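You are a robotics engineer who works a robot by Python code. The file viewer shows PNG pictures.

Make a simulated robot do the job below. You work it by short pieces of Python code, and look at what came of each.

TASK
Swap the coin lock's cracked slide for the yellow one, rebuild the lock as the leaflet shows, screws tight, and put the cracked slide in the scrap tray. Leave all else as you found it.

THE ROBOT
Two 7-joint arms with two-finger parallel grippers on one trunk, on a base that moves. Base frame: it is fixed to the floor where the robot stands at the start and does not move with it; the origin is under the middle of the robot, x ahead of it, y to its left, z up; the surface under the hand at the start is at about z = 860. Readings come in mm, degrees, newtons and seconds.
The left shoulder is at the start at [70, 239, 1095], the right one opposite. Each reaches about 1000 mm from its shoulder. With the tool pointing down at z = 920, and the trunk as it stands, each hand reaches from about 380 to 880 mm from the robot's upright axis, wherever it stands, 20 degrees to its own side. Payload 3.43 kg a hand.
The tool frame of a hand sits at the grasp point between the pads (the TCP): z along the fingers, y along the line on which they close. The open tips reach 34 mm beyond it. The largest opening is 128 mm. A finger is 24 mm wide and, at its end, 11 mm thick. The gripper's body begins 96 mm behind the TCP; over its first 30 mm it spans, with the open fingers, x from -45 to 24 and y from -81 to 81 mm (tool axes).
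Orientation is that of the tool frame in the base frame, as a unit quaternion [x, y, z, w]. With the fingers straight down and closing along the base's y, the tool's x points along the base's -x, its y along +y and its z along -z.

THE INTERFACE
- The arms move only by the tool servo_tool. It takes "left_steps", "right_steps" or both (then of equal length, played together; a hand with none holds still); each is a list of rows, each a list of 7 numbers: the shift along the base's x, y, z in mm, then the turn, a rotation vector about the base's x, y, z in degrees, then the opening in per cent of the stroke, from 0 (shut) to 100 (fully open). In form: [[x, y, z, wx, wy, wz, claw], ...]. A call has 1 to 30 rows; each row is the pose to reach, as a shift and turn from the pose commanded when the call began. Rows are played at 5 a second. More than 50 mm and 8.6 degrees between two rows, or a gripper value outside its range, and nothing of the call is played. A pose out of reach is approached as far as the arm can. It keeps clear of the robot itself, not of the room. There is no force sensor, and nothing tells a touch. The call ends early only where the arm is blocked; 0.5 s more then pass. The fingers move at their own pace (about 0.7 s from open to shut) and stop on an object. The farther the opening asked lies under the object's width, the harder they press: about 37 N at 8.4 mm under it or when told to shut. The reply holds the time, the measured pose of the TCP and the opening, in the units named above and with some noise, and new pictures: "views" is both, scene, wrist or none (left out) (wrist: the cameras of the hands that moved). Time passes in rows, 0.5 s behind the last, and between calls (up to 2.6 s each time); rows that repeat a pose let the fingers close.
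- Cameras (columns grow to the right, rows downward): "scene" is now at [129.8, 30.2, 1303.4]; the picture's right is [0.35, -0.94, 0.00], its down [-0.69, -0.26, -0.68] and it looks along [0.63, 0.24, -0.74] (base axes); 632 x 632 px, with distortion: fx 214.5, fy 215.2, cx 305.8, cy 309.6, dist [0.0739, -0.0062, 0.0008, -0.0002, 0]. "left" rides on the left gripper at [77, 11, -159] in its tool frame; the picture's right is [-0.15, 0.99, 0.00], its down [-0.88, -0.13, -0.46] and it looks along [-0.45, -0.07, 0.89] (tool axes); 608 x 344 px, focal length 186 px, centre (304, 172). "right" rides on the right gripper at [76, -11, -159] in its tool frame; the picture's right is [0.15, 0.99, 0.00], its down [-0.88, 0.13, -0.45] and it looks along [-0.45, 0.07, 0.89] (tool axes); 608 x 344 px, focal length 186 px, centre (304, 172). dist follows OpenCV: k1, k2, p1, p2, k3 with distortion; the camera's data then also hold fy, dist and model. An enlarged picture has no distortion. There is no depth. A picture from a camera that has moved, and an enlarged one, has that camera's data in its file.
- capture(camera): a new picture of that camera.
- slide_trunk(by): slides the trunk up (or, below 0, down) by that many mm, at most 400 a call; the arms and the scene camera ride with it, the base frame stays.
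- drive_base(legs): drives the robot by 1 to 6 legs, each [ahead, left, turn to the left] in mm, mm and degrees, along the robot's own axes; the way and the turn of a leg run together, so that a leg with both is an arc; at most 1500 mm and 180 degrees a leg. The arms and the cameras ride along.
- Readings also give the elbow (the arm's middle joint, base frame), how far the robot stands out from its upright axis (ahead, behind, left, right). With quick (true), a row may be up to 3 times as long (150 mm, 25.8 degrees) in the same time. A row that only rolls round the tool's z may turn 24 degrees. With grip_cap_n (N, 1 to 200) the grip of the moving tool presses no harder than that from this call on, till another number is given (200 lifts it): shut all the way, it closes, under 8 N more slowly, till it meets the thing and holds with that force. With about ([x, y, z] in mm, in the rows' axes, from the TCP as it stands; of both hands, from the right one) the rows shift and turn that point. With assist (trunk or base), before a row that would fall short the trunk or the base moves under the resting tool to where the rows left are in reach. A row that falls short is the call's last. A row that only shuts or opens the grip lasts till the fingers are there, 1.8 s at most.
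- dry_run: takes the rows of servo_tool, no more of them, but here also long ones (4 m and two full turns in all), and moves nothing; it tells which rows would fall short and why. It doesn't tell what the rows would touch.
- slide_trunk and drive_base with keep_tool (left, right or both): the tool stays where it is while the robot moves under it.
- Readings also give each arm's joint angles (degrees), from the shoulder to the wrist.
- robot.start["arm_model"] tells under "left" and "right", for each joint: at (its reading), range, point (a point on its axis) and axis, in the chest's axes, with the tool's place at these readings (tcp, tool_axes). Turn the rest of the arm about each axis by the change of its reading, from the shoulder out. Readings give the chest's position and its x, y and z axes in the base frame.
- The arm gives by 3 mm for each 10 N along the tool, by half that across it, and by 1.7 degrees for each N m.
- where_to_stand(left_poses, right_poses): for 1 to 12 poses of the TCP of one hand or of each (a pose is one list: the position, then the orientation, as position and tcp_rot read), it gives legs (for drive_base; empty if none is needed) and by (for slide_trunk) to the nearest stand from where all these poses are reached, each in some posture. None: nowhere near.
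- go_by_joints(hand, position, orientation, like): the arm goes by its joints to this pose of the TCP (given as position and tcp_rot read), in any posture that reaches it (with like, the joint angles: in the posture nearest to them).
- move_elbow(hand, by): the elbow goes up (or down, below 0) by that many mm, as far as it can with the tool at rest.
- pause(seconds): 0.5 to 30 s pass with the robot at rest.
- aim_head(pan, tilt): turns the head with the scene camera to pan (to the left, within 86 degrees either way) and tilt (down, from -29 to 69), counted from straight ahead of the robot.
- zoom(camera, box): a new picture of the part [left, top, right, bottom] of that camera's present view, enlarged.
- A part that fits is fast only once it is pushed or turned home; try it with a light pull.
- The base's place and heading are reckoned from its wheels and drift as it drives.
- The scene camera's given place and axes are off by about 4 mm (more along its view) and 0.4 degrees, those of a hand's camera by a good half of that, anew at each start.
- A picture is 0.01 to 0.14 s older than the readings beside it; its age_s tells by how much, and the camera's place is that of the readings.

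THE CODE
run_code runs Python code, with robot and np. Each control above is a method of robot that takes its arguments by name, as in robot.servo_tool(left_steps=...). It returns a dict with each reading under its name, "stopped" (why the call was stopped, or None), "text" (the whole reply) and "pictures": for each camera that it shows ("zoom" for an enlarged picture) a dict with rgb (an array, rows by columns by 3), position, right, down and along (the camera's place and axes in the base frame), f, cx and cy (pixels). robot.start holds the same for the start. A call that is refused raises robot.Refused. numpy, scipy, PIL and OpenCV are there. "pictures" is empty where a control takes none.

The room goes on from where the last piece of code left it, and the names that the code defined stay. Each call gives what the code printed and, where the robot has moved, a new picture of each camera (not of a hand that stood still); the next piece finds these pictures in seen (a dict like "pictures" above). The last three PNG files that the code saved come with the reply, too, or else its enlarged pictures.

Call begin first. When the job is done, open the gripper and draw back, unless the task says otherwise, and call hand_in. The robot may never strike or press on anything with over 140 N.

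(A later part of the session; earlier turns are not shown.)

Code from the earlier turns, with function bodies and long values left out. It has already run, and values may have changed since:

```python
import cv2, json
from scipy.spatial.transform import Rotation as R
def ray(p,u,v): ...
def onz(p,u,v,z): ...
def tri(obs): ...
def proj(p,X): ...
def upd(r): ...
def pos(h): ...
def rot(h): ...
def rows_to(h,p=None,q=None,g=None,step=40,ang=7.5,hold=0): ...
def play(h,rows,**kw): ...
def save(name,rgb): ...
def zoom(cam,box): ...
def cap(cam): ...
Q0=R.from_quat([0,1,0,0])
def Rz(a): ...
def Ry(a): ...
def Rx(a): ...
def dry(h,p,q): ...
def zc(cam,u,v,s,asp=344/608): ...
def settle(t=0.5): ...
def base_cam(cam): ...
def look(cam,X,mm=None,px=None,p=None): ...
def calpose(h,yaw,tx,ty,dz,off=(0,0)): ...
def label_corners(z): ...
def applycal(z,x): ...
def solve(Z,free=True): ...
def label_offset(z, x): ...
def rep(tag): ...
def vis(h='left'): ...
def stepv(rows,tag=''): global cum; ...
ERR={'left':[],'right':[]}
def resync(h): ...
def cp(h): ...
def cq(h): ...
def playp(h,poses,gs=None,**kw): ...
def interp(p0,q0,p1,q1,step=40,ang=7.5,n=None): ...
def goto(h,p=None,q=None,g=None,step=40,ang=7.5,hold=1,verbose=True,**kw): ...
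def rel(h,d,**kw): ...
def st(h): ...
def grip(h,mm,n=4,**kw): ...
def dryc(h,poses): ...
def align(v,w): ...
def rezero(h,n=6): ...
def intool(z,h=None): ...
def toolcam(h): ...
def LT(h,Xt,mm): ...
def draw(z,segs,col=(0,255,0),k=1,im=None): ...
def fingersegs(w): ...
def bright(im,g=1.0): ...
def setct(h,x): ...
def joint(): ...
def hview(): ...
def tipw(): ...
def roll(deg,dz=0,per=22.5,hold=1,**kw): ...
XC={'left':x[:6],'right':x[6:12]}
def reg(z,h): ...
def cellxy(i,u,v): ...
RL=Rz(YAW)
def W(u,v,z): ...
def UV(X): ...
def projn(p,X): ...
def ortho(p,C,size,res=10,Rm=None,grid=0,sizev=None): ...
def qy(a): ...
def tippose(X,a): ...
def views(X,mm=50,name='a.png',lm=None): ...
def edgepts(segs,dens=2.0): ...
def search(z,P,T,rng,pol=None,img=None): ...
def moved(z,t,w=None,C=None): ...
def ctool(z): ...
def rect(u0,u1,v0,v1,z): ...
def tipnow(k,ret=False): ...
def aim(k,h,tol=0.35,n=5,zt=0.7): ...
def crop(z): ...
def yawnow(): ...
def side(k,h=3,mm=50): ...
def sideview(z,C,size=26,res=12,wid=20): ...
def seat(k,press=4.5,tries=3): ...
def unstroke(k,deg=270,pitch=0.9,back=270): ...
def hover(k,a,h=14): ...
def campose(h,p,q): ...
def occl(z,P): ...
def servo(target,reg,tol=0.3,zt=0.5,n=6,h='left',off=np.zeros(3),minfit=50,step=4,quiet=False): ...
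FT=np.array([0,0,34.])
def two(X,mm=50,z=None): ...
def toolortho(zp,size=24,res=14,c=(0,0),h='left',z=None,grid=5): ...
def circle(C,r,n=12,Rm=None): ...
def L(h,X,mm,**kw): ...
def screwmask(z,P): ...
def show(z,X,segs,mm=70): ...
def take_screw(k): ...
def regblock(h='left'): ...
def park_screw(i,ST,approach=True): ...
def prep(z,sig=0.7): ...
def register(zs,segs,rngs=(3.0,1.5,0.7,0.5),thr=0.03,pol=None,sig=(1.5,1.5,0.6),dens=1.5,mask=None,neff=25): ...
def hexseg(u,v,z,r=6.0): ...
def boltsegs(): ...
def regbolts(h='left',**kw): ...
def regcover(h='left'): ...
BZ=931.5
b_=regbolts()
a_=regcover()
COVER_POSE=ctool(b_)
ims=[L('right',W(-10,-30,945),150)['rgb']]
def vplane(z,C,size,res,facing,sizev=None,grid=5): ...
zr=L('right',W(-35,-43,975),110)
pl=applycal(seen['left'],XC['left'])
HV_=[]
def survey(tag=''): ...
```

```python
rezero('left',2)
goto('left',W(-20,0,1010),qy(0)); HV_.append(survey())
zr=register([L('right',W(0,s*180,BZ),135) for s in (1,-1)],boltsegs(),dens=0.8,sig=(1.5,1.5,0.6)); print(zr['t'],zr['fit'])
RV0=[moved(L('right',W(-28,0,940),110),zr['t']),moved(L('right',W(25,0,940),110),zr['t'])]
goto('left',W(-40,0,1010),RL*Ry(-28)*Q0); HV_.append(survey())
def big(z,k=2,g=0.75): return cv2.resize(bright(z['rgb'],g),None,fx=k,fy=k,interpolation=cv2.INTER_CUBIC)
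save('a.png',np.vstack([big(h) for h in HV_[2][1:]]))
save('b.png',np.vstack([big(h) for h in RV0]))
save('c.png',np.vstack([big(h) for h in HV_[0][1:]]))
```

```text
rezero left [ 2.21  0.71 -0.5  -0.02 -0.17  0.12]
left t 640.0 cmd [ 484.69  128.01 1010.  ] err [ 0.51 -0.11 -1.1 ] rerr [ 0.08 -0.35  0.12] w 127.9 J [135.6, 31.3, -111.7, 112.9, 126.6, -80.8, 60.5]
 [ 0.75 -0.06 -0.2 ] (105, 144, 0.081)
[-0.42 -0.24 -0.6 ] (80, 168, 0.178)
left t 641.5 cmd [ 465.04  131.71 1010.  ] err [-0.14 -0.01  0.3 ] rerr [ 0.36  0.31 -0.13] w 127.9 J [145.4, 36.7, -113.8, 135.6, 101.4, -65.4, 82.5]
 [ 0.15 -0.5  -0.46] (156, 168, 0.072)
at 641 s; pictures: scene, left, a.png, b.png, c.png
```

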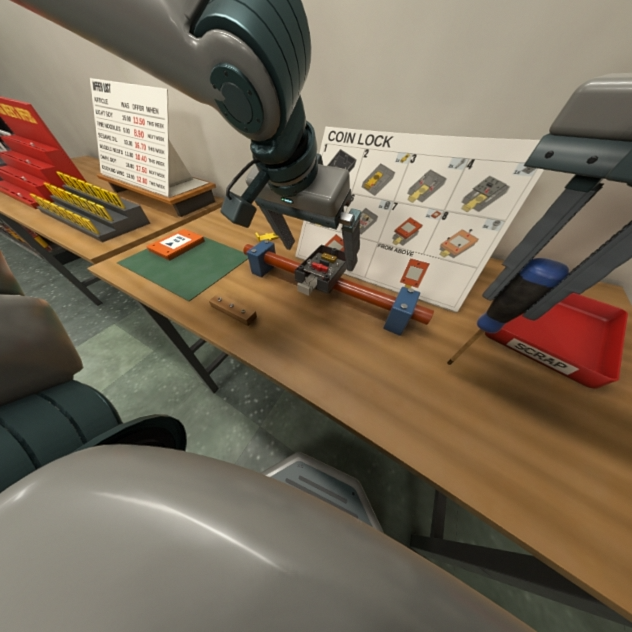

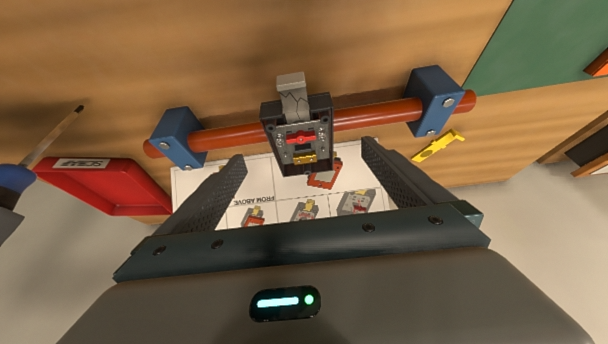

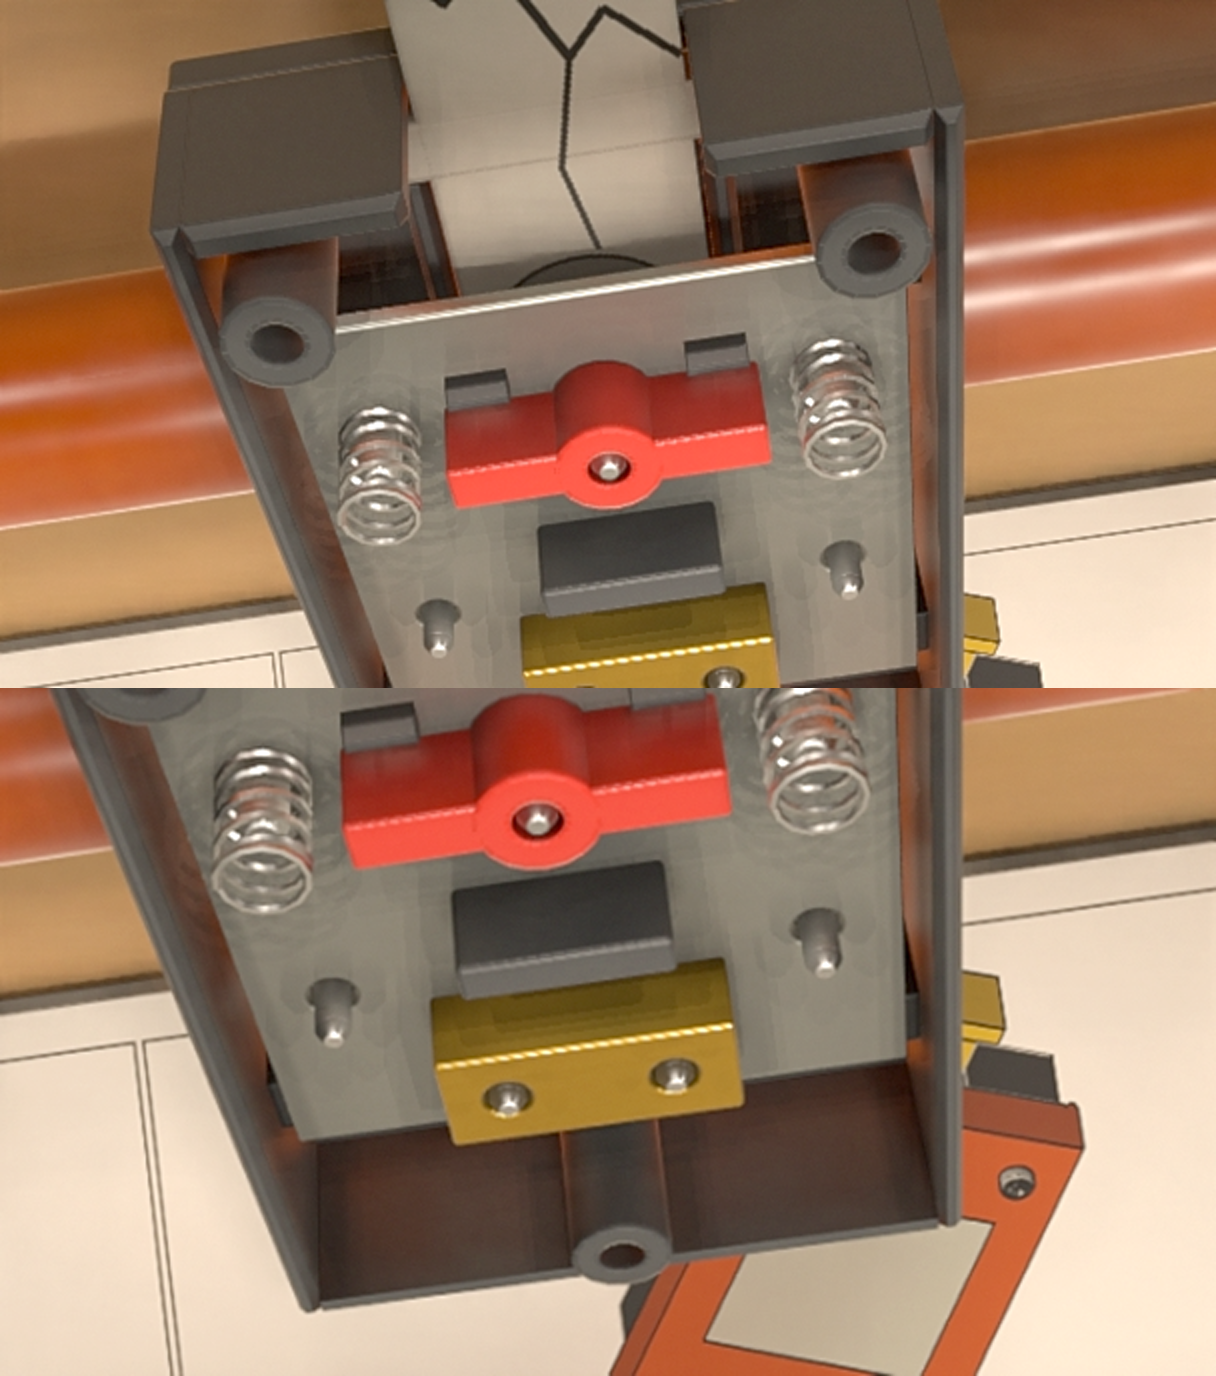

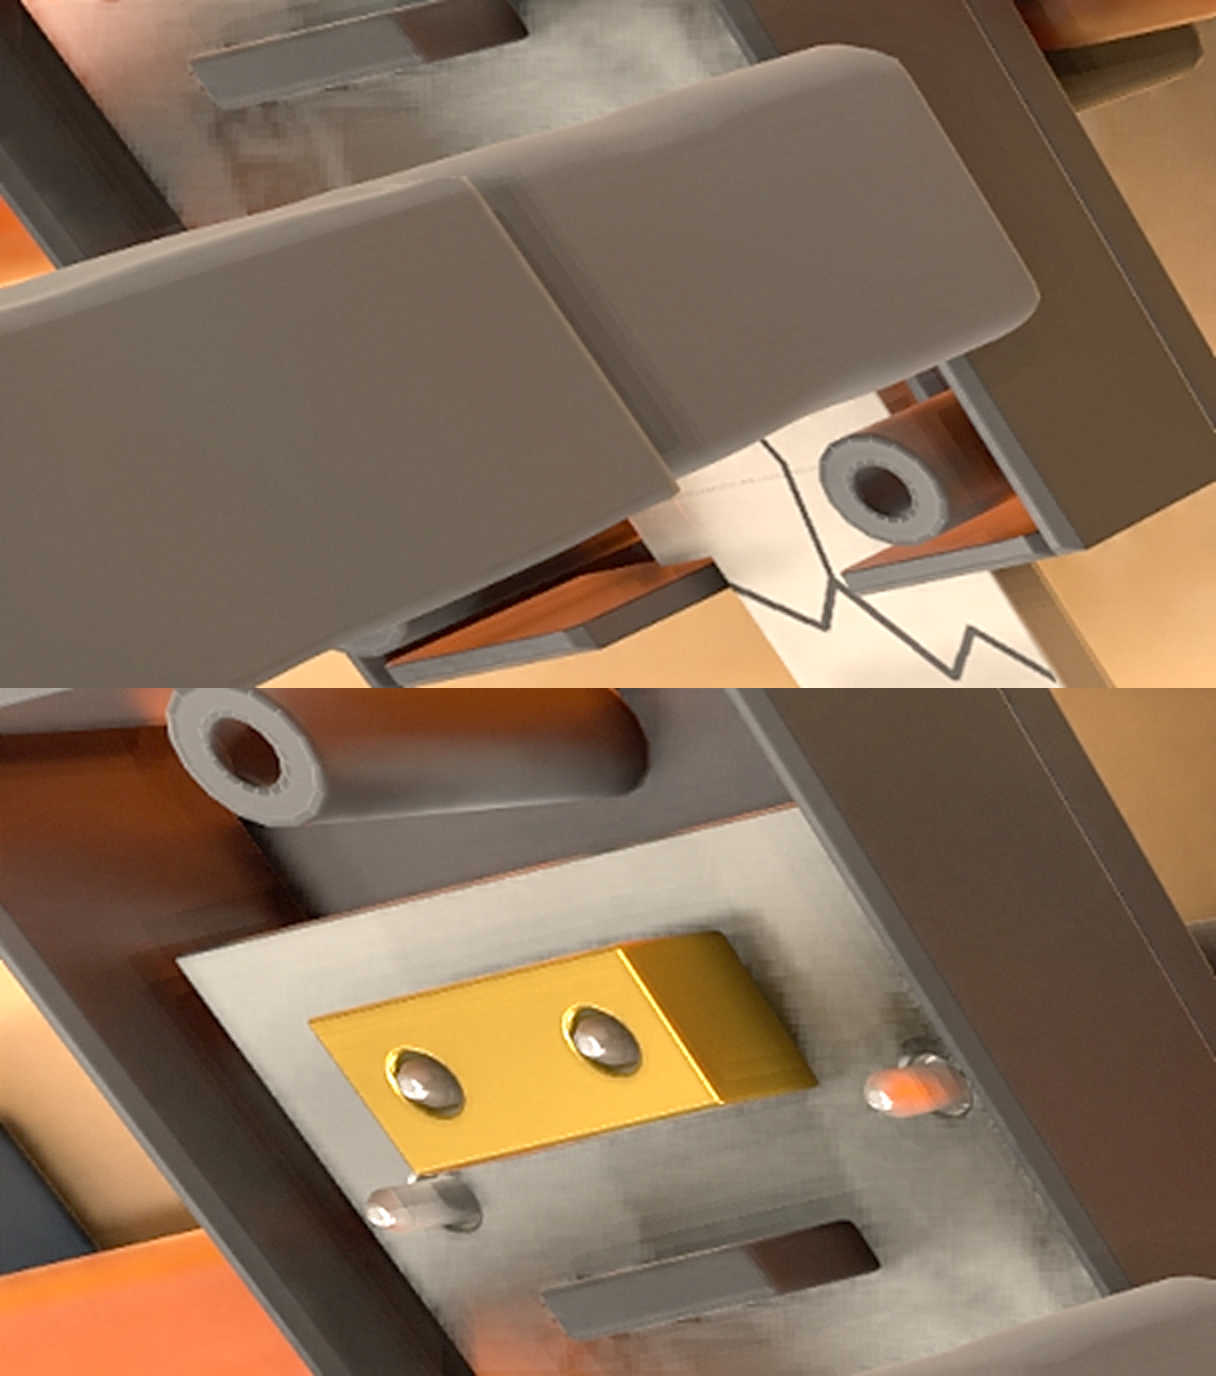

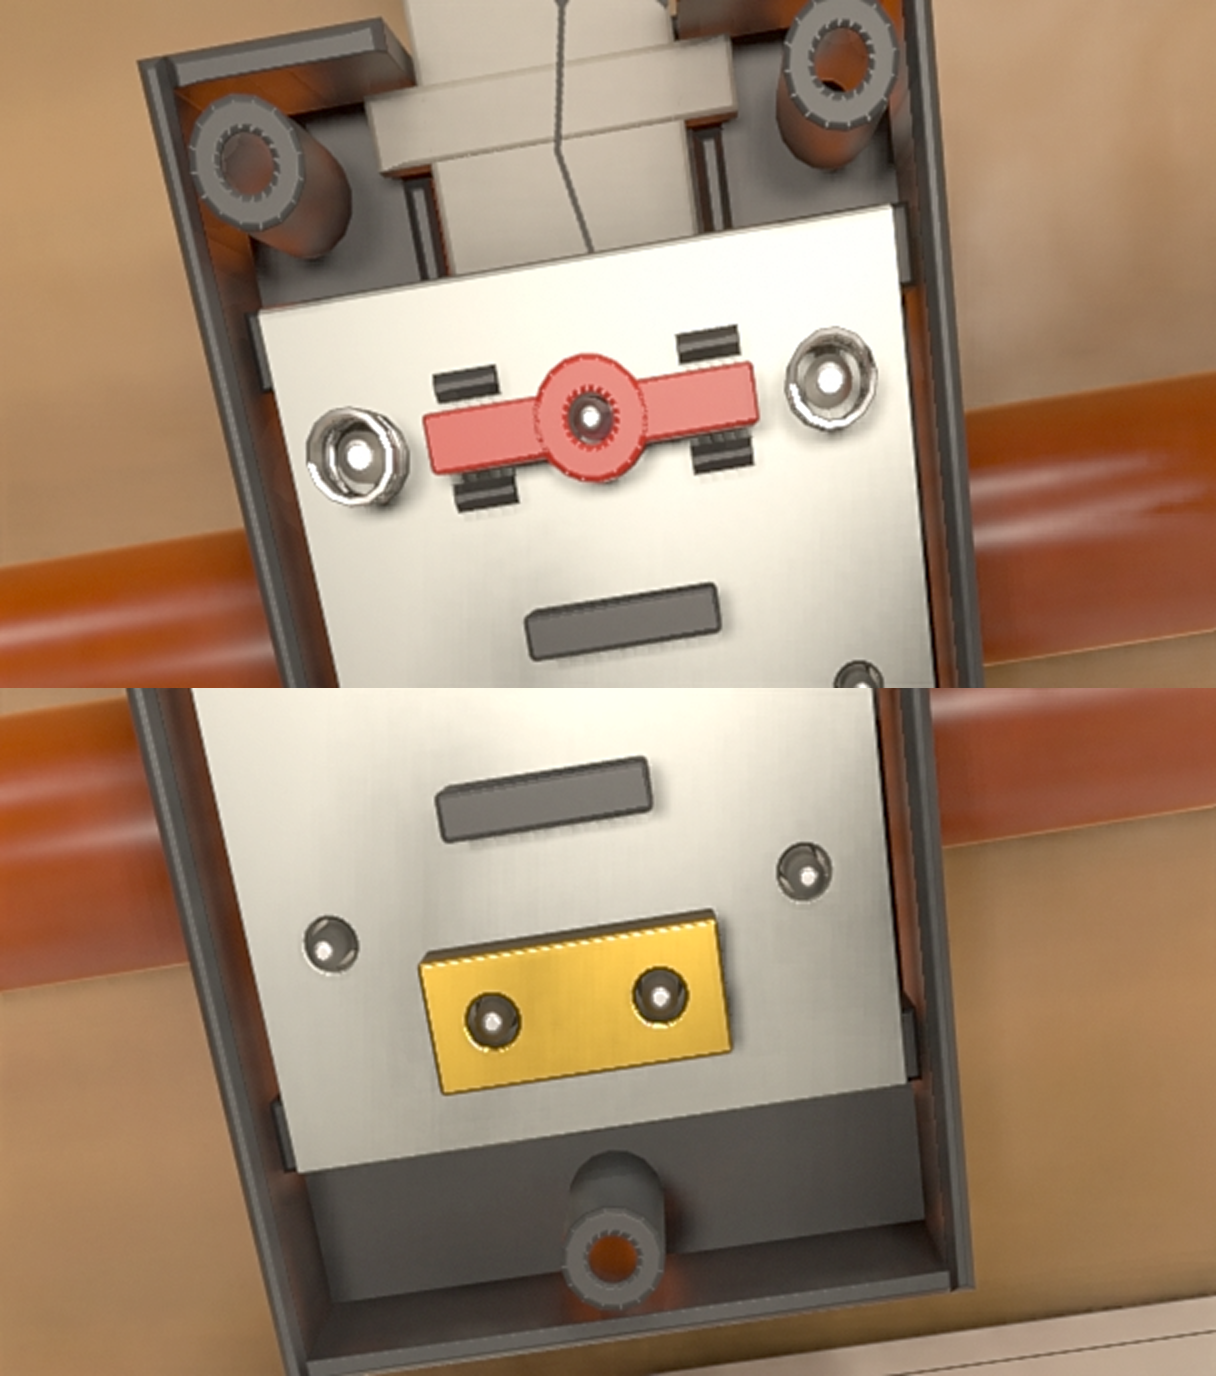

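```python
def pk(V,u,v): return (V[0],u/2,v/2) if v<688 else (V[1],u/2,(v-688)/2)
A=HV_[0][1:];B=HV_[2][1:];Rr=RV0
F={'postR':[(A,246,162),(B,277,341),(Rr,883,490)],'postL':[(A,840,61),(B,872,249)],'postB':[(A,613,1257),(B,622,1255),(Rr,245,755)],
'sprR':[(A,351,456),(B,379,517)],'sprL':[(A,830,378),(B,845,446)],'rkpeg':[(A,591,416),(B,609,469)],
'rk1':[(A,423,416),(B,447,470)],'rk2':[(A,431,474),(B,455,507)],'rk3':[(A,752,362),(B,768,425)],'rk4':[(A,760,420),(B,771,461)],
'tab1':[(A,524,613),(B,543,588)],'tab2':[(A,532,661),(B,548,616)],'tab3':[(A,716,583),(B,722,564)],'tab4':[(A,722,629),(B,724,592)],
'pinR':[(A,323,949),(B,334,1040),(Rr,879,1098)],'pinL':[(A,807,876),(B,824,969),(Rr,378,1215)],
'holeR':[(A,331,944),(B,332,997)],'holeL':[(A,804,871),(B,818,926)],
'b1':[(A,419,964),(B,438,1062),(Rr,721,1103)],'b2':[(A,441,1095),(B,454,1144),(Rr,621,947)],'b3':[(A,716,919),(B,732,1023),(Rr,417,1174)],'b4':[(A,732,1051),(B,744,1104),(Rr,309,1021)],
'bpR':[(A,493,1021),(B,509,1102),(Rr,591,1046)],'bpL':[(A,660,996),(B,676,1079),(Rr,415,1088)],
'plBR':[(A,297,1172),(B,299,1142)],'plBL':[(A,905,1083),(B,906,1059),(Rr,177,959)],
'hFR':[(A,139,60),(B,151,232),(Rr,1087,549)],'hBL':[(A,973,1287),(B,962,1222)],
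'lug':[(A,465,382),(B,478,389)],'wing':[(A,384,175),(A,384,175)]}
for k,o in F.items():
    try:
        X,e=tri([pk(*a_) for a_ in o]); print(k,UV(X),e)
    except Exception as ex: pass
for uv in [(259,313),(891,205)]: print(UV(onz(*pk(A,*uv),938)))
for uv in [(358,457),(830,378)]: print(UV(onz(*pk(A,*uv),946)))
zz=HV_[0][0]; zz=dict(zz); zz['rgb']=bright(zz['rgb'],0.7)
save('a.png',np.hstack([ortho(zz,W(0,0,949),130,7,grid=10,sizev=90),ortho(zz,W(0,0,938),130,7,grid=10,sizev=90)]))
```

```text
postR [-46.97 -30.18 953.92] [0.16, 0.13, 0.15]
postL [-46.92  29.83 953.64] [0.17, 0.17]
postB [ 46.9   -0.05 954.28] [0.17, 0.2, 0.03]
sprR [-20.   -26.04 953.4 ] [0.27, 0.27]
sprL [-19.94  25.82 952.94] [0.01, 0.01]
rkpeg [-20.1   -0.05 951.32] [0.22, 0.22]
rk1 [-22.7  -17.86 950.45] [0.13, 0.13]
rk2 [-17.13 -18.14 950.73] [0.11, 0.11]
rk3 [-22.66  17.84 950.77] [0.09, 0.09]
rk4 [-17.16  17.85 950.8 ] [0.19, 0.19]
tab1 [ -2.08 -10.69 951.08] [0.06, 0.06]
tab2 [  2.93 -10.83 951.12] [0.16, 0.16]
tab3 [ -2.06  10.84 951.33] [0.21, 0.21]
tab4 [  2.67  10.71 951.52] [0.32, 0.32]
pinR [ 11.94 -26.11 946.15] [0.26, 0.2, 0.15]
pinL [ 11.93  25.84 946.21] [0.19, 0.2, 0.06]
holeR [ 11.98 -26.11 940.3 ] [0.21, 0.21]
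holeL [ 11.98  25.95 940.11] [0.13, 0.13]
b1 [ 14.3  -15.59 949.54] [0.06, 0.13, 0.13]
b2 [ 27.77 -16.05 949.93] [0.22, 0.2, 0.08]
b3 [ 14.36  15.7  949.65] [0.26, 0.26, 0.01]
b4 [ 27.85  15.76 949.72] [0.16, 0.15, 0.14]
bpR [ 20.87  -8.95 950.88] [0.14, 0.23, 0.12]
bpL [ 20.88   8.98 950.88] [0.13, 0.19, 0.09]
plBR [ 35.64 -35.11 940.35] [0.13, 0.13]
plBL [ 35.74  34.67 940.24] [0.17, 0.2, 0.22]
hFR [-57.76 -40.04 947.67] [0.33, 0.27, 0.2]
hBL [ 57.63  39.68 948.59] [0.03, 0.03]
lug [-25.64 -13.64 941.53] [0.04, 0.04]
wing [ -18.15    8.55 1148.3 ] [0.0, 0.0]
[-35.61 -35.2  938.  ]
[-35.71  35.11 938.  ]
[-19.99 -26.27 946.  ]
[-20.15  26.2  946.  ]
at 641 s; pictures: a.png
```

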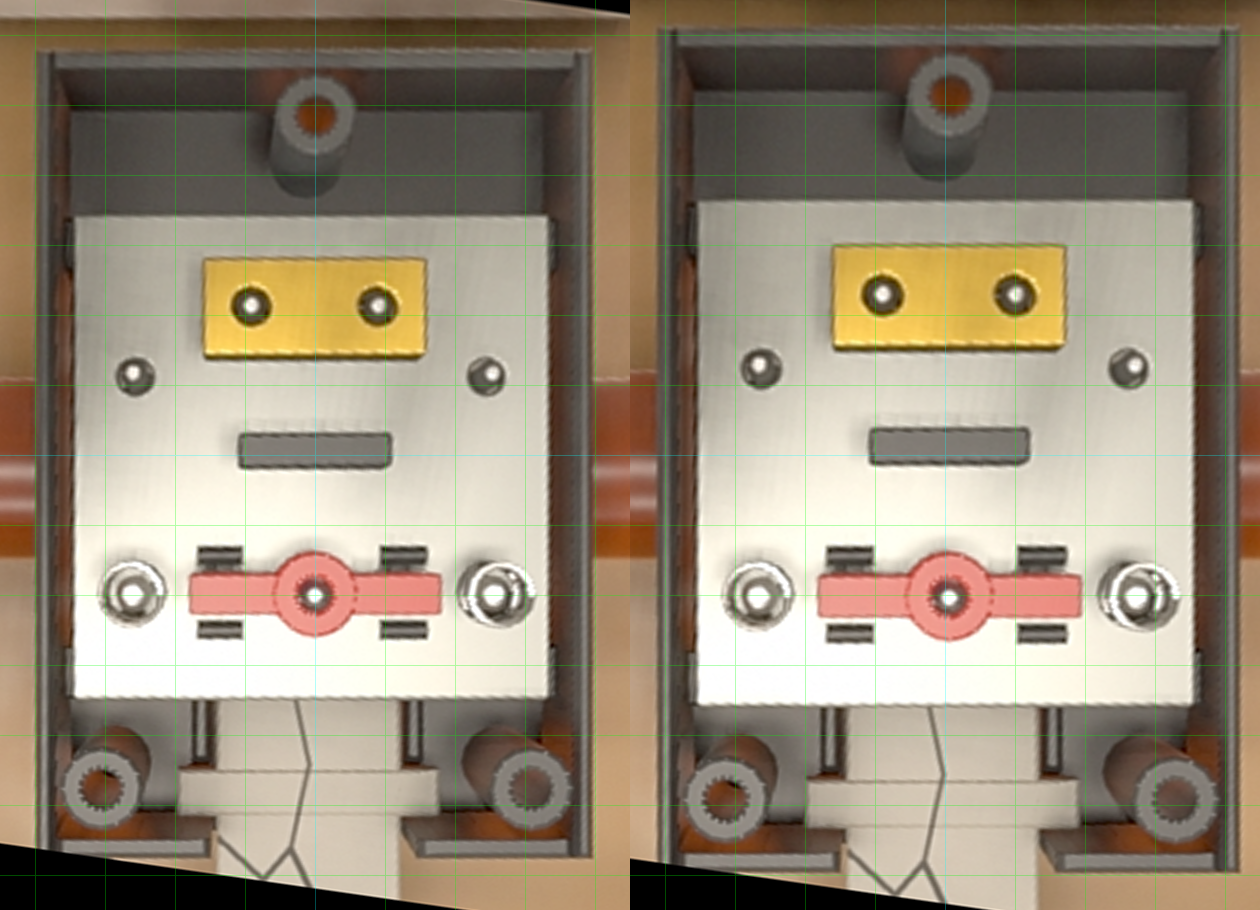

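```python
POSTS=[(-47,-30),(-47,30),(47,0)]
PSEG=sum([circle(W(u,v,954),r,16) for u,v in POSTS for r in (5.5,2.75)],[])
def hsegs(z,plate=False):
    c=UV(z['position']); s=list(PSEG); zt=948.2
    if c[1]<36: s.append((W(-56,40,zt),W(56,40,zt)))
    if c[1]>-36: s.append((W(-56,-40,zt),W(56,-40,zt)))
    if c[0]<54: s.append((W(58,-37,zt),W(58,37,zt)))
    if c[0]>-54: s+=[(W(-58,-37,zt),W(-58,-18,zt)),(W(-58,18,zt),W(-58,37,zt))]
    if plate: s+=[(W(35.6,-34,940.2),W(35.6,34,940.2)),(W(-35.4,-22,940.2),W(-35.4,22,940.2))]
    return s
for V in HV_+[[None]+RV0]:
    zs=list(V[1:]); sg=hsegs(zs[0],True)
    z=register(zs,sg,dens=0.9,rngs=(1.5,0.8,0.5,0.4)); I,r=z['resid']
    print(z['t'],z['fit'],[round(float(np.median(r[(I>=16*k)&(I<16*k+16)])),2) for k in range(6) if ((I>=16*k)&(I<16*k+16)).sum()>3],[round(float(np.median(r[I==k])),2) for k in range(96,len(sg)) if (I==k).sum()>3])
z=dict(HV_[1][0]); z['rgb']=bright(z['rgb'],0.7); save('a.png',draw(z,hsegs(z,True),k=2))
```

```text
[-0.18 -0.02  0.06] (514, 641, 0.039) [0.31, -0.26, 0.42, -0.17, 0.23, -0.01] [-0.04, 0.03, -0.05, 0.04, -0.02, 0.03]
[-0.64  0.16  0.4 ] (584, 663, 0.068) [0.23, -0.12, 0.14, -0.01, -0.05, 0.11] [-0.0, 0.01, 0.08, -0.06, -0.03]
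[-0.62  0.35  0.34] (540, 764, 0.056) [-0.09, 0.12, -0.13, 0.15, -0.12, 0.18] [-0.02, 0.02, -0.33, 0.02, 0.18]
[-0.23 -0.5   0.25] (221, 401, 0.066) [-0.02, 0.08, -0.21, -0.2, 0.07] [0.04, -0.12, -0.07, 0.01]
at 641 s; pictures: a.png
```

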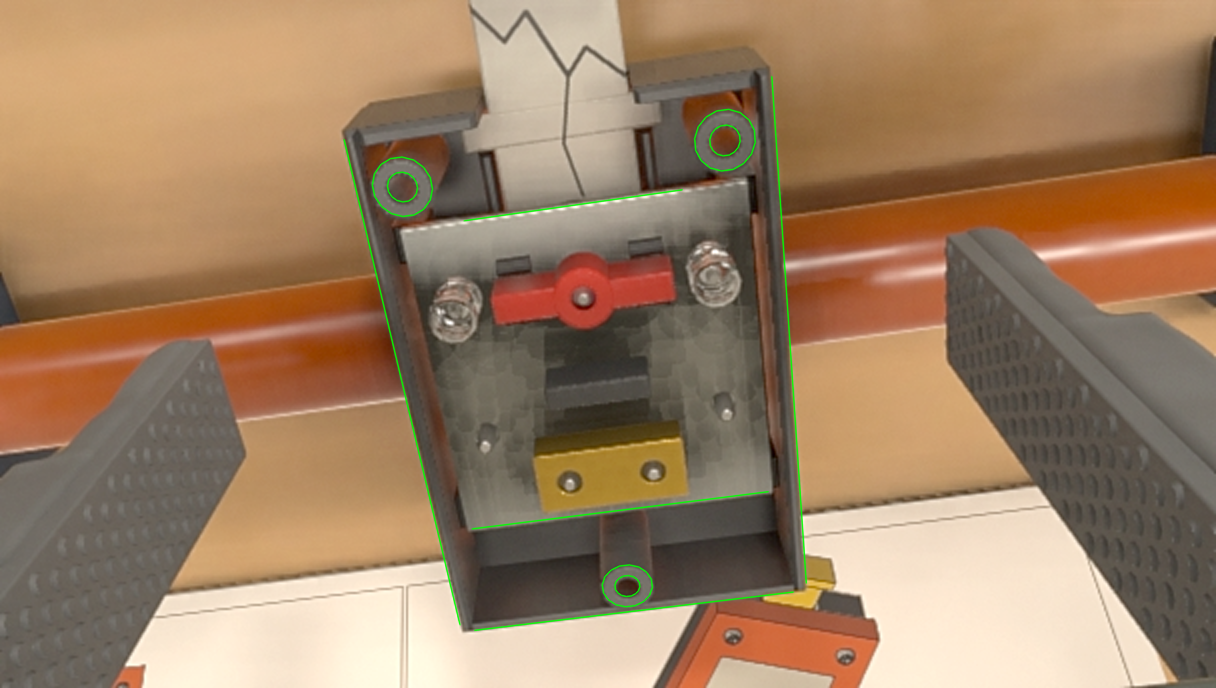

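```python
PLATE_IN=True
def reghouse(h='left',mask=None):
    z=L(h,W(0,0,948),250 if abs(((cq(h)*qy(0).inv()).as_rotvec(degrees=True))[2])<45 else 190)
    return register(z,hsegs(z,PLATE_IN),dens=0.9,rngs=(2.5,1.2,0.6,0.4),sig=(1.5,1.5,0.5),mask=mask)
def duo(X,mm=60,t=None):
    a=L('left',X,mm); b=L('right',X,mm); return np.hstack([bright(a['rgb'],0.75),bright(b['rgb'],0.75)])
goto('left',W(-20,0,1030),qy(0),g=13.5/1.28,verbose=False)
goto('left',W(-20,-24,954+34+12),qy(-90))
z=servo(W(-20,-24,959),reghouse,off=FT,tol=0.35,zt=1.0)
i0=duo(W(-20,-26,950))
zz=dict(z); zz['rgb']=bright(z['rgb'],0.7)
save('a.png',i0); save('b.png',draw(zz,hsegs(z,True),k=2))
```

```text
left t 646.4 cmd [ 480.25  104.42 1000.  ] err [-0.75  0.38  1.7 ] rerr [ 0.18  0.15 -0.2 ] w 13.7 J [122.8, 31.0, -95.4, 113.2, 120.3, -90.0, -20.1]
  servo err [-0.63 -0.29  7.93] (289, 406, 0.109) [ 0.2   0.4  -0.34]
  servo err [-0.67 -0.59 -0.8 ] (272, 400, 0.138) [-0.1   0.69  0.43]
  servo err [-0.26  0.14 -0.75] (253, 382, 0.144) [ 0.8  -0.09 -0.1 ]
at 648 s; pictures: scene, left, a.png, b.png
```

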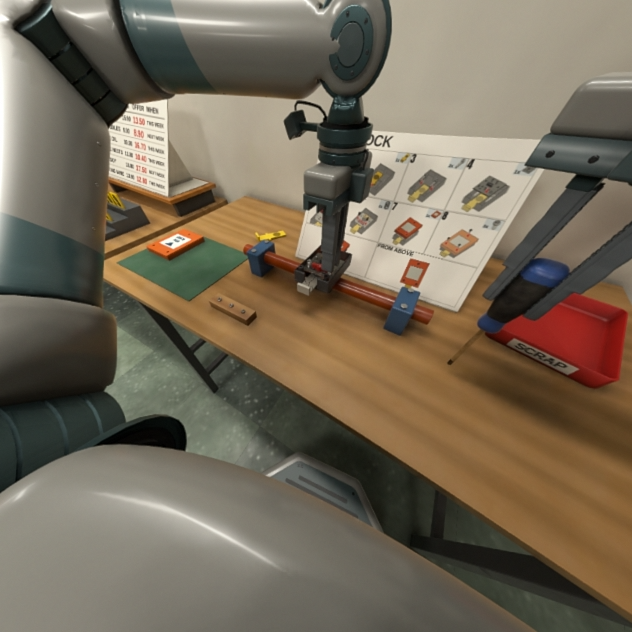

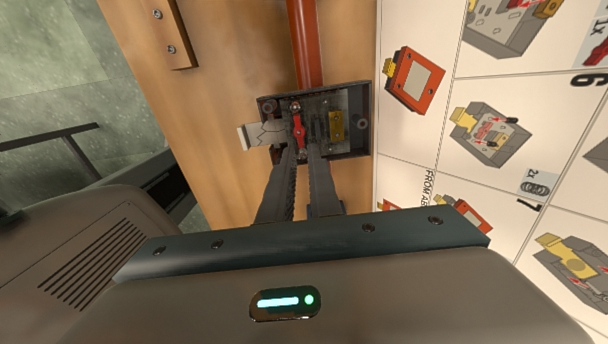

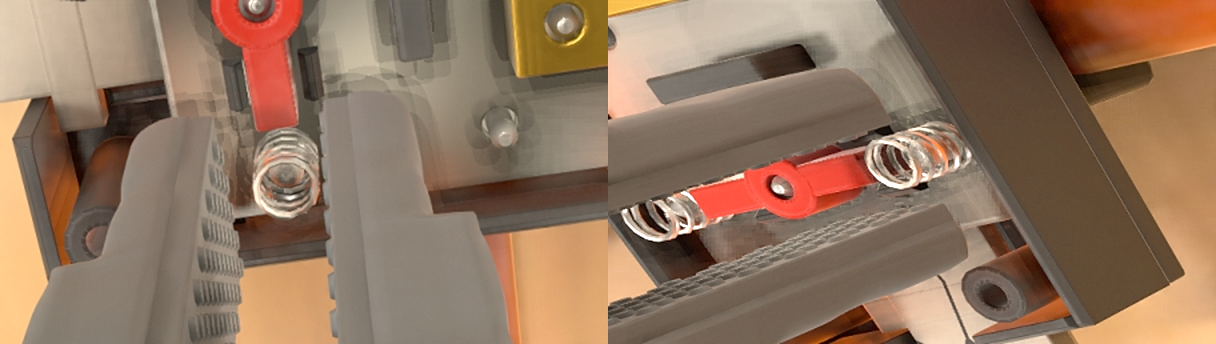

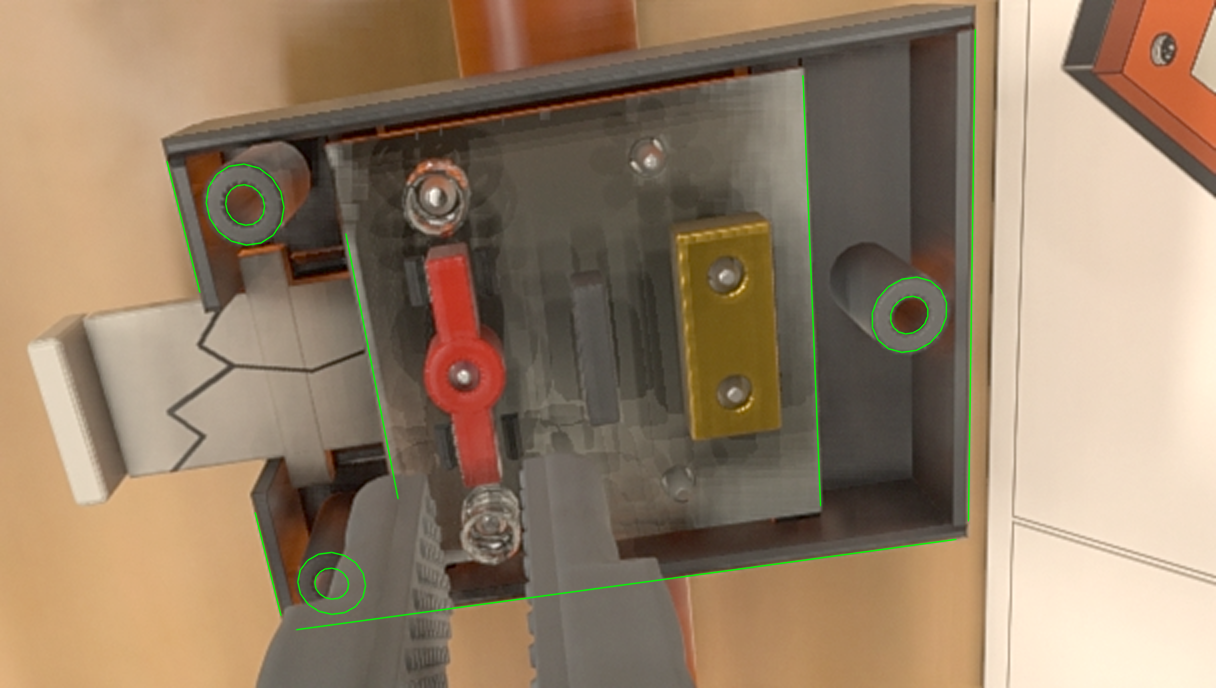

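```python
z=servo(W(-20,-24,948.2),reghouse,off=FT,tol=0.4,zt=0.7,step=2.5)
grip('left',0,n=7,grip_cap_n=10); st('left')
z=reghouse(); p,q=ctool(z); print('tips',UV(p+q.apply(FT)))
PICK={'sprR':(p,q)}
i0=duo(W(-20,-26,950))
rel('left',[0,0,8],step=2,verbose=False); rel('left',[0,0,14],step=4)
i1=duo(W(-20,-26,960))
save('a.png',np.vstack([i0,i1]))
```

```text
servo err [-0.26  0.14 10.05] (254, 382, 0.148) [ 0.8  -0.09 -0.1 ]
  servo err [ 0.16 -0.69  0.77] (230, 383, 0.158) [-0.02  0.21  0.07]
  servo err [0.39 0.05 0.1 ] (218, 378, 0.158) [ 0.29 -0.69  0.37]
left t 651.8 cmd [481.71 105.28 982.04] err [-0.51 -0.98 -0.74] rerr [-0.06  0.25 -0.2 ] w 8.6 J [121.8, 31.1, -96.8, 114.5, 118.8, -88.1, -19.6]
tips [-19.52 -24.36 948.26]
left t 654.2 cmd [ 481.71  105.28 1004.04] err [-1.81 -1.08 -1.54] rerr [ 0.02  0.16 -0.2 ] w 8.6 J [123.1, 30.9, -95.5, 112.7, 120.7, -90.2, -20.4]
at 654 s; pictures: scene, left, a.png
```

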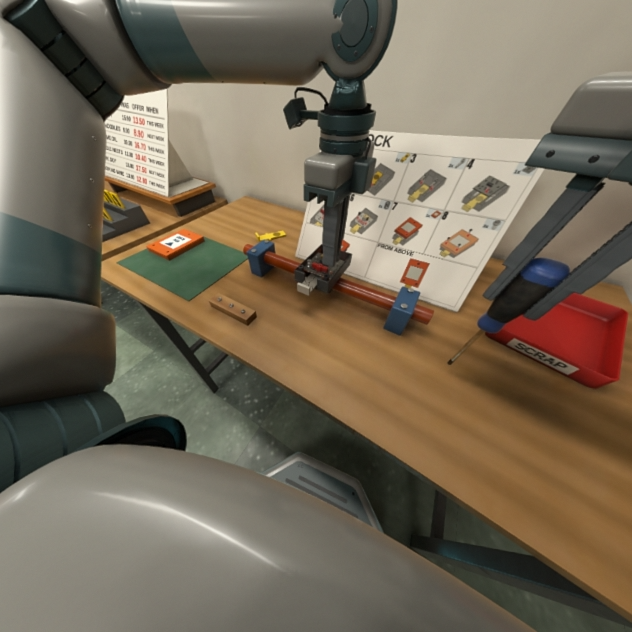

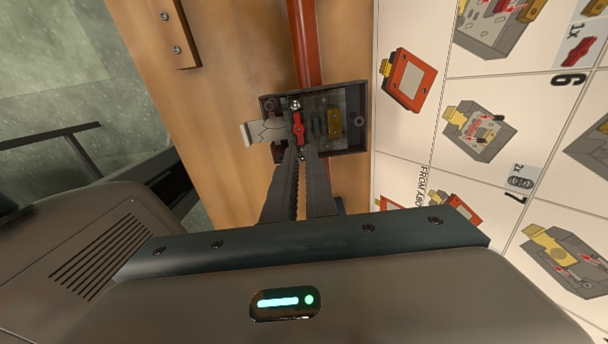

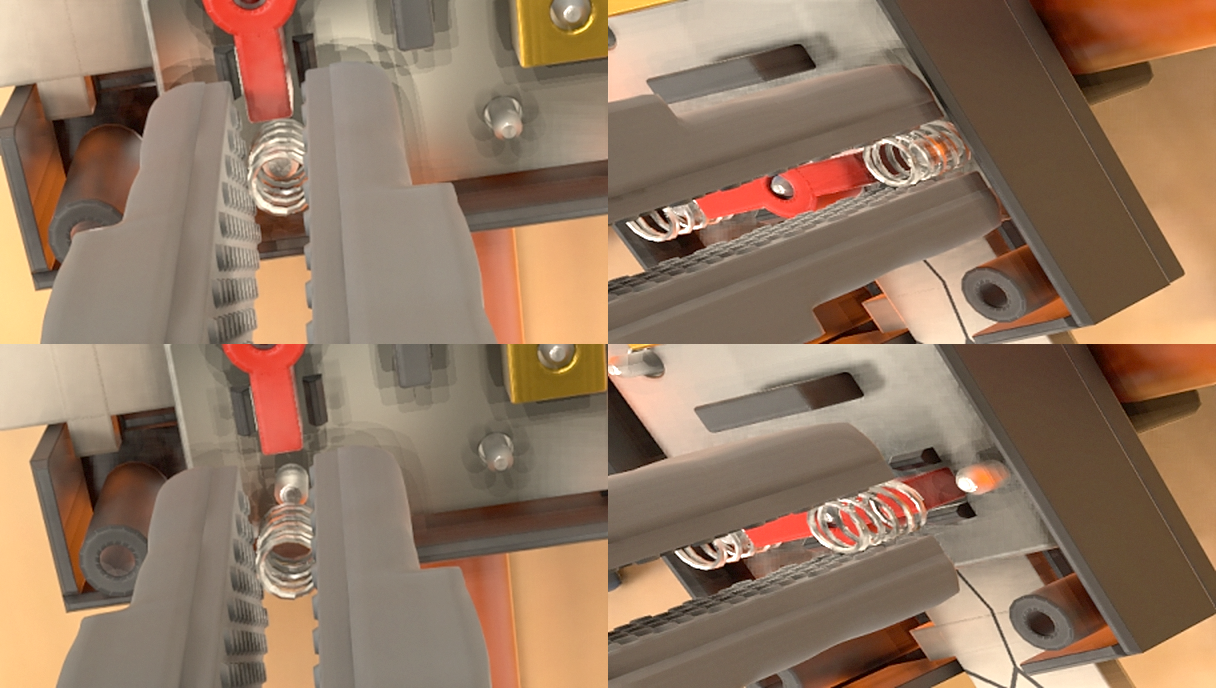

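```python
MZ=861.9
def to_mat(u,v,yaw,below,press=0.7,zc=1010):
    """carry to the mat; 'below' = how far the part reaches under the fingertips"""
    goto('left',[cp('left')[0],cp('left')[1],max(zc,cp('left')[2])],step=15,verbose=False)
    goto('left',W(u,v,cp('left')[2]),qy(yaw),step=30,verbose=False)
    goto('left',W(u,v,MZ+below+34+12),step=25,verbose=False)
    rel('left',[0,0,-4],step=2,verbose=False); rel('left',[0,0,-3],step=2,verbose=False)
    e=np.mean(ERR['left'][-3:],0); print('err before',e[:3])
    goto('left',W(u,v,MZ+below+34-press-e[2]),step=1.2,hold=2)
def let_go(w,up=30):
    grip('left',w,n=5); rel('left',[0,0,8],step=2.5,verbose=False); rel('left',[0,0,up-8],step=8,verbose=False)
MAT={}
to_mat(-160,282,-90,8.1); MAT['sprR']=(cp('left'),cq('left'))
X=cp('left')-[0,0,38]
i0=bright(L('left',X,60)['rgb'],0.75)
let_go(15)
i1=bright(L('left',X,60)['rgb'],0.75)
save('a.png',np.hstack([i0,i1])); save('b.png',look('scene',X,px=80)['rgb'])
```

```text
err before [-0.1   0.14 -0.3 ]
left t 663.0 cmd [399.33 431.06 903.6 ] err [-0.83 -1.66  0.1 ] rerr [-0.06  0.25 -0.2 ] w 8.6 J [118.4, 80.8, -98.0, 128.9, 106.3, -102.7, -51.3]
at 667 s; pictures: scene, left, a.png, b.png
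```

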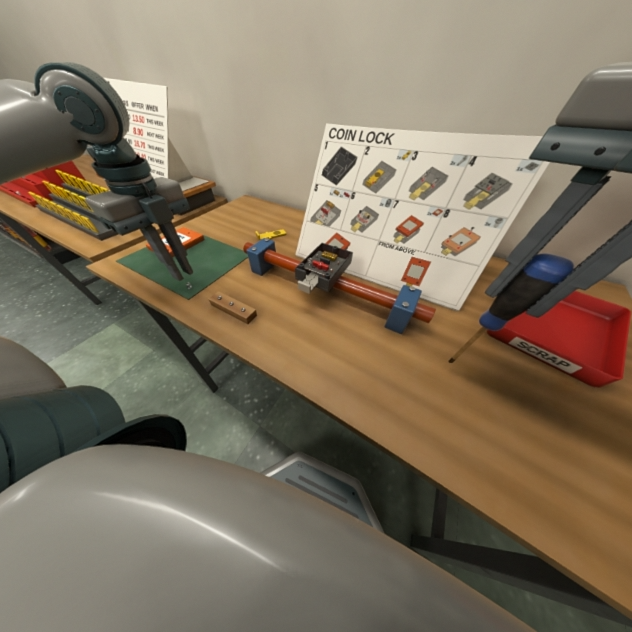

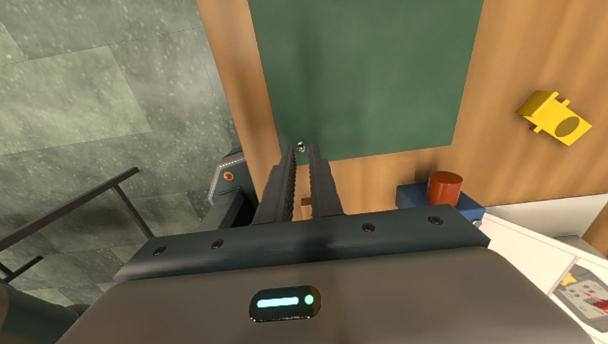

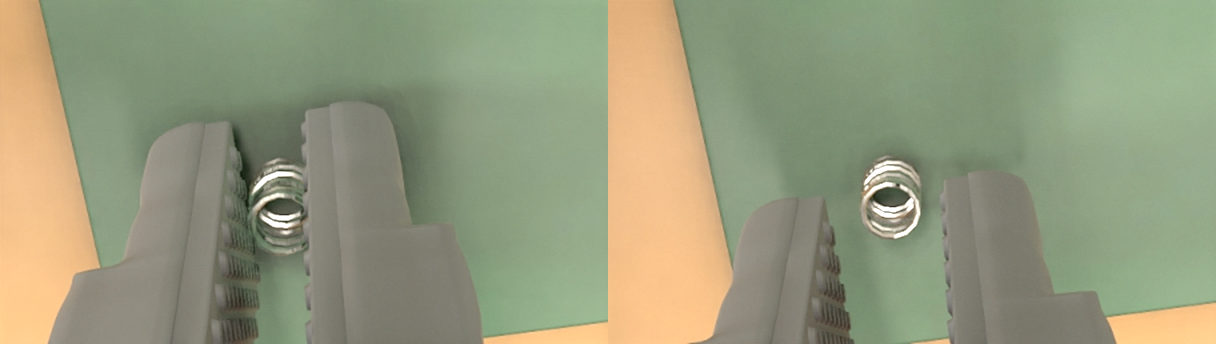

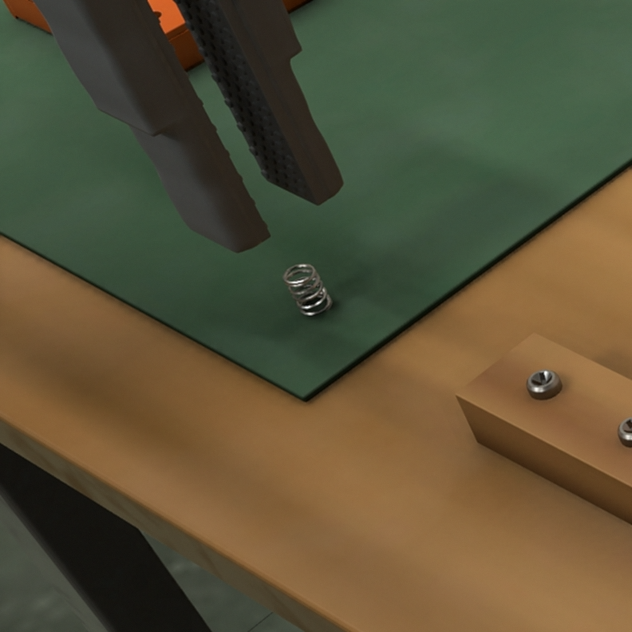

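```python
def to_lock(u,v,yaw,ztip,w=None,zc=1025):
    goto('left',[cp('left')[0],cp('left')[1],zc],g=None if w is None else w/1.28,step=25,verbose=False)
    goto('left',W(u,v,zc),qy(yaw),step=30,verbose=False)
    goto('left',W(u,v,ztip+34),step=10,verbose=False)
to_lock(-20,24,-90,964,13.5)
z=servo(W(-20,24,959),reghouse,off=FT,tol=0.35,zt=1.0)
zz=dict(z); zz['rgb']=bright(z['rgb'],0.7)
save('a.png',duo(W(-20,26,950))); save('b.png',draw(zz,hsegs(z,True),k=2))
```

```text
servo err [-1.28 -0.34  5.02] (218, 298, 0.152) [ 1.08 -0.06  0.73]
  servo err [1.03 0.38 0.08] (198, 300, 0.151) [0.65 0.54 0.1 ]
  servo err [ 0.44 -0.28 -0.04] (193, 300, 0.161) [0.15 0.48 0.69]
  servo err [ 0.09 -0.38  0.02] (186, 299, 0.162) [0.1  0.15 0.65]
  servo err [-0.1   0.04  0.18] (176, 300, 0.181) [0.08 0.4  0.72]
at 675 s; pictures: scene, left, a.png, b.png
```

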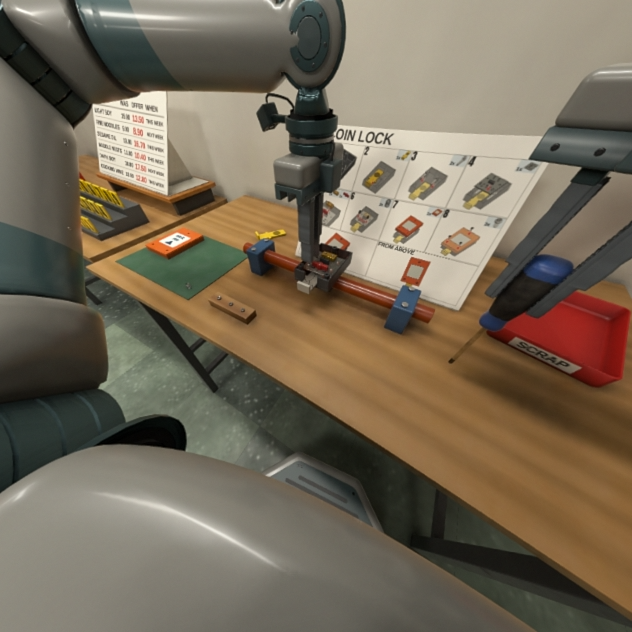

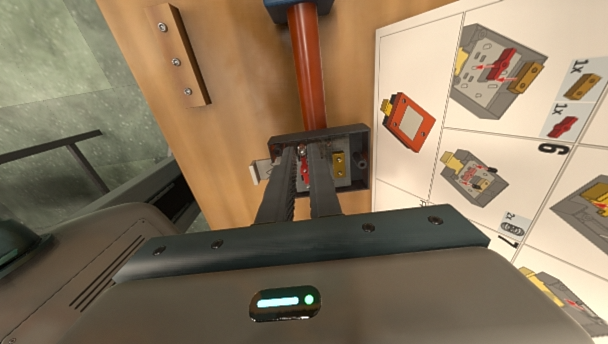

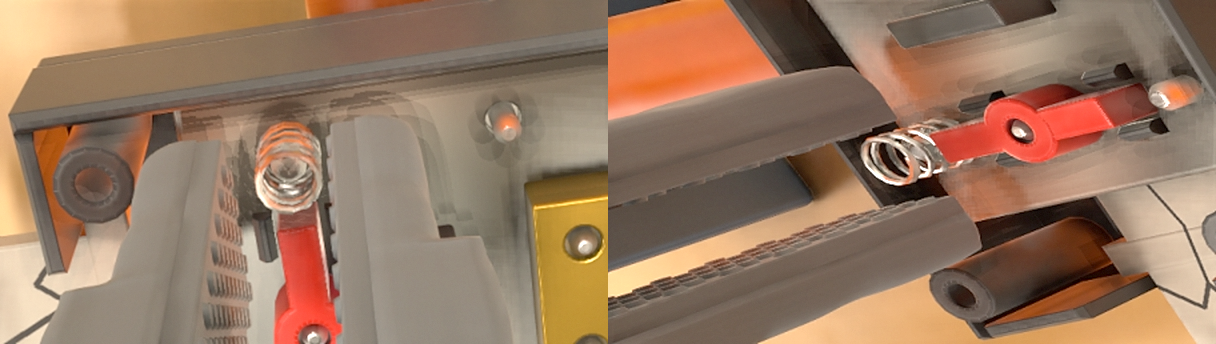

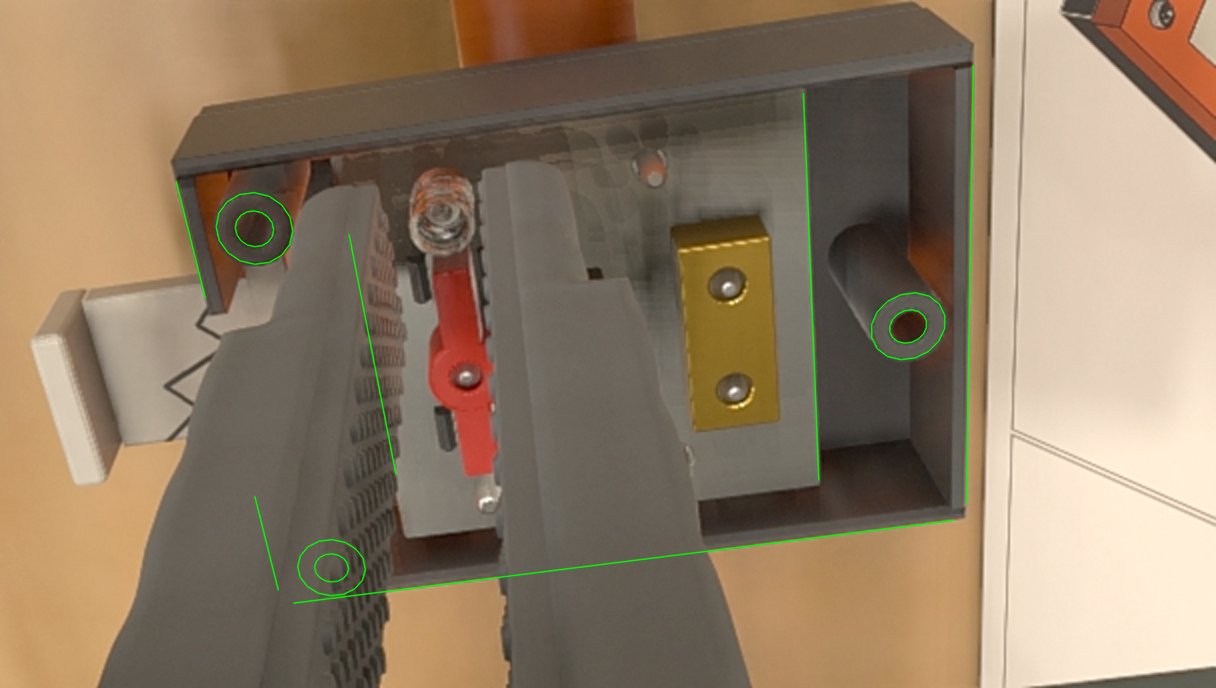

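```python
z=servo(W(-20,24,948.4),reghouse,off=FT,tol=0.4,zt=0.7,step=2.5,quiet=True)
grip('left',0,n=7,grip_cap_n=10); st('left')
z=reghouse(); p,q=ctool(z); print('tips',UV(p+q.apply(FT)))
PICK['sprL']=(p,q)
rel('left',[0,0,8],step=2,verbose=False); rel('left',[0,0,14],step=4)
i1=duo(W(-20,26,960))
save('a.png',i1)
```

```text
servo ok [-0.1  -0.06 -0.31] (168, 294, 0.175) [0.58 0.67 0.07]
left t 678.9 cmd [489.59 151.85 980.64] err [-1.49 -0.55  1.66] rerr [-0.25 -0.06 -0.29] w 8.8 J [122.8, 37.0, -98.3, 115.0, 118.4, -89.8, -24.8]
tips [-19.88  23.55 948.21]
left t 681.4 cmd [ 489.59  151.85 1002.64] err [-0.99  0.25  0.16] rerr [-0.32  0.03 -0.2 ] w 8.8 J [124.9, 36.8, -98.1, 113.3, 120.5, -91.2, -26.0]
at 681 s; pictures: scene, left, a.png
```

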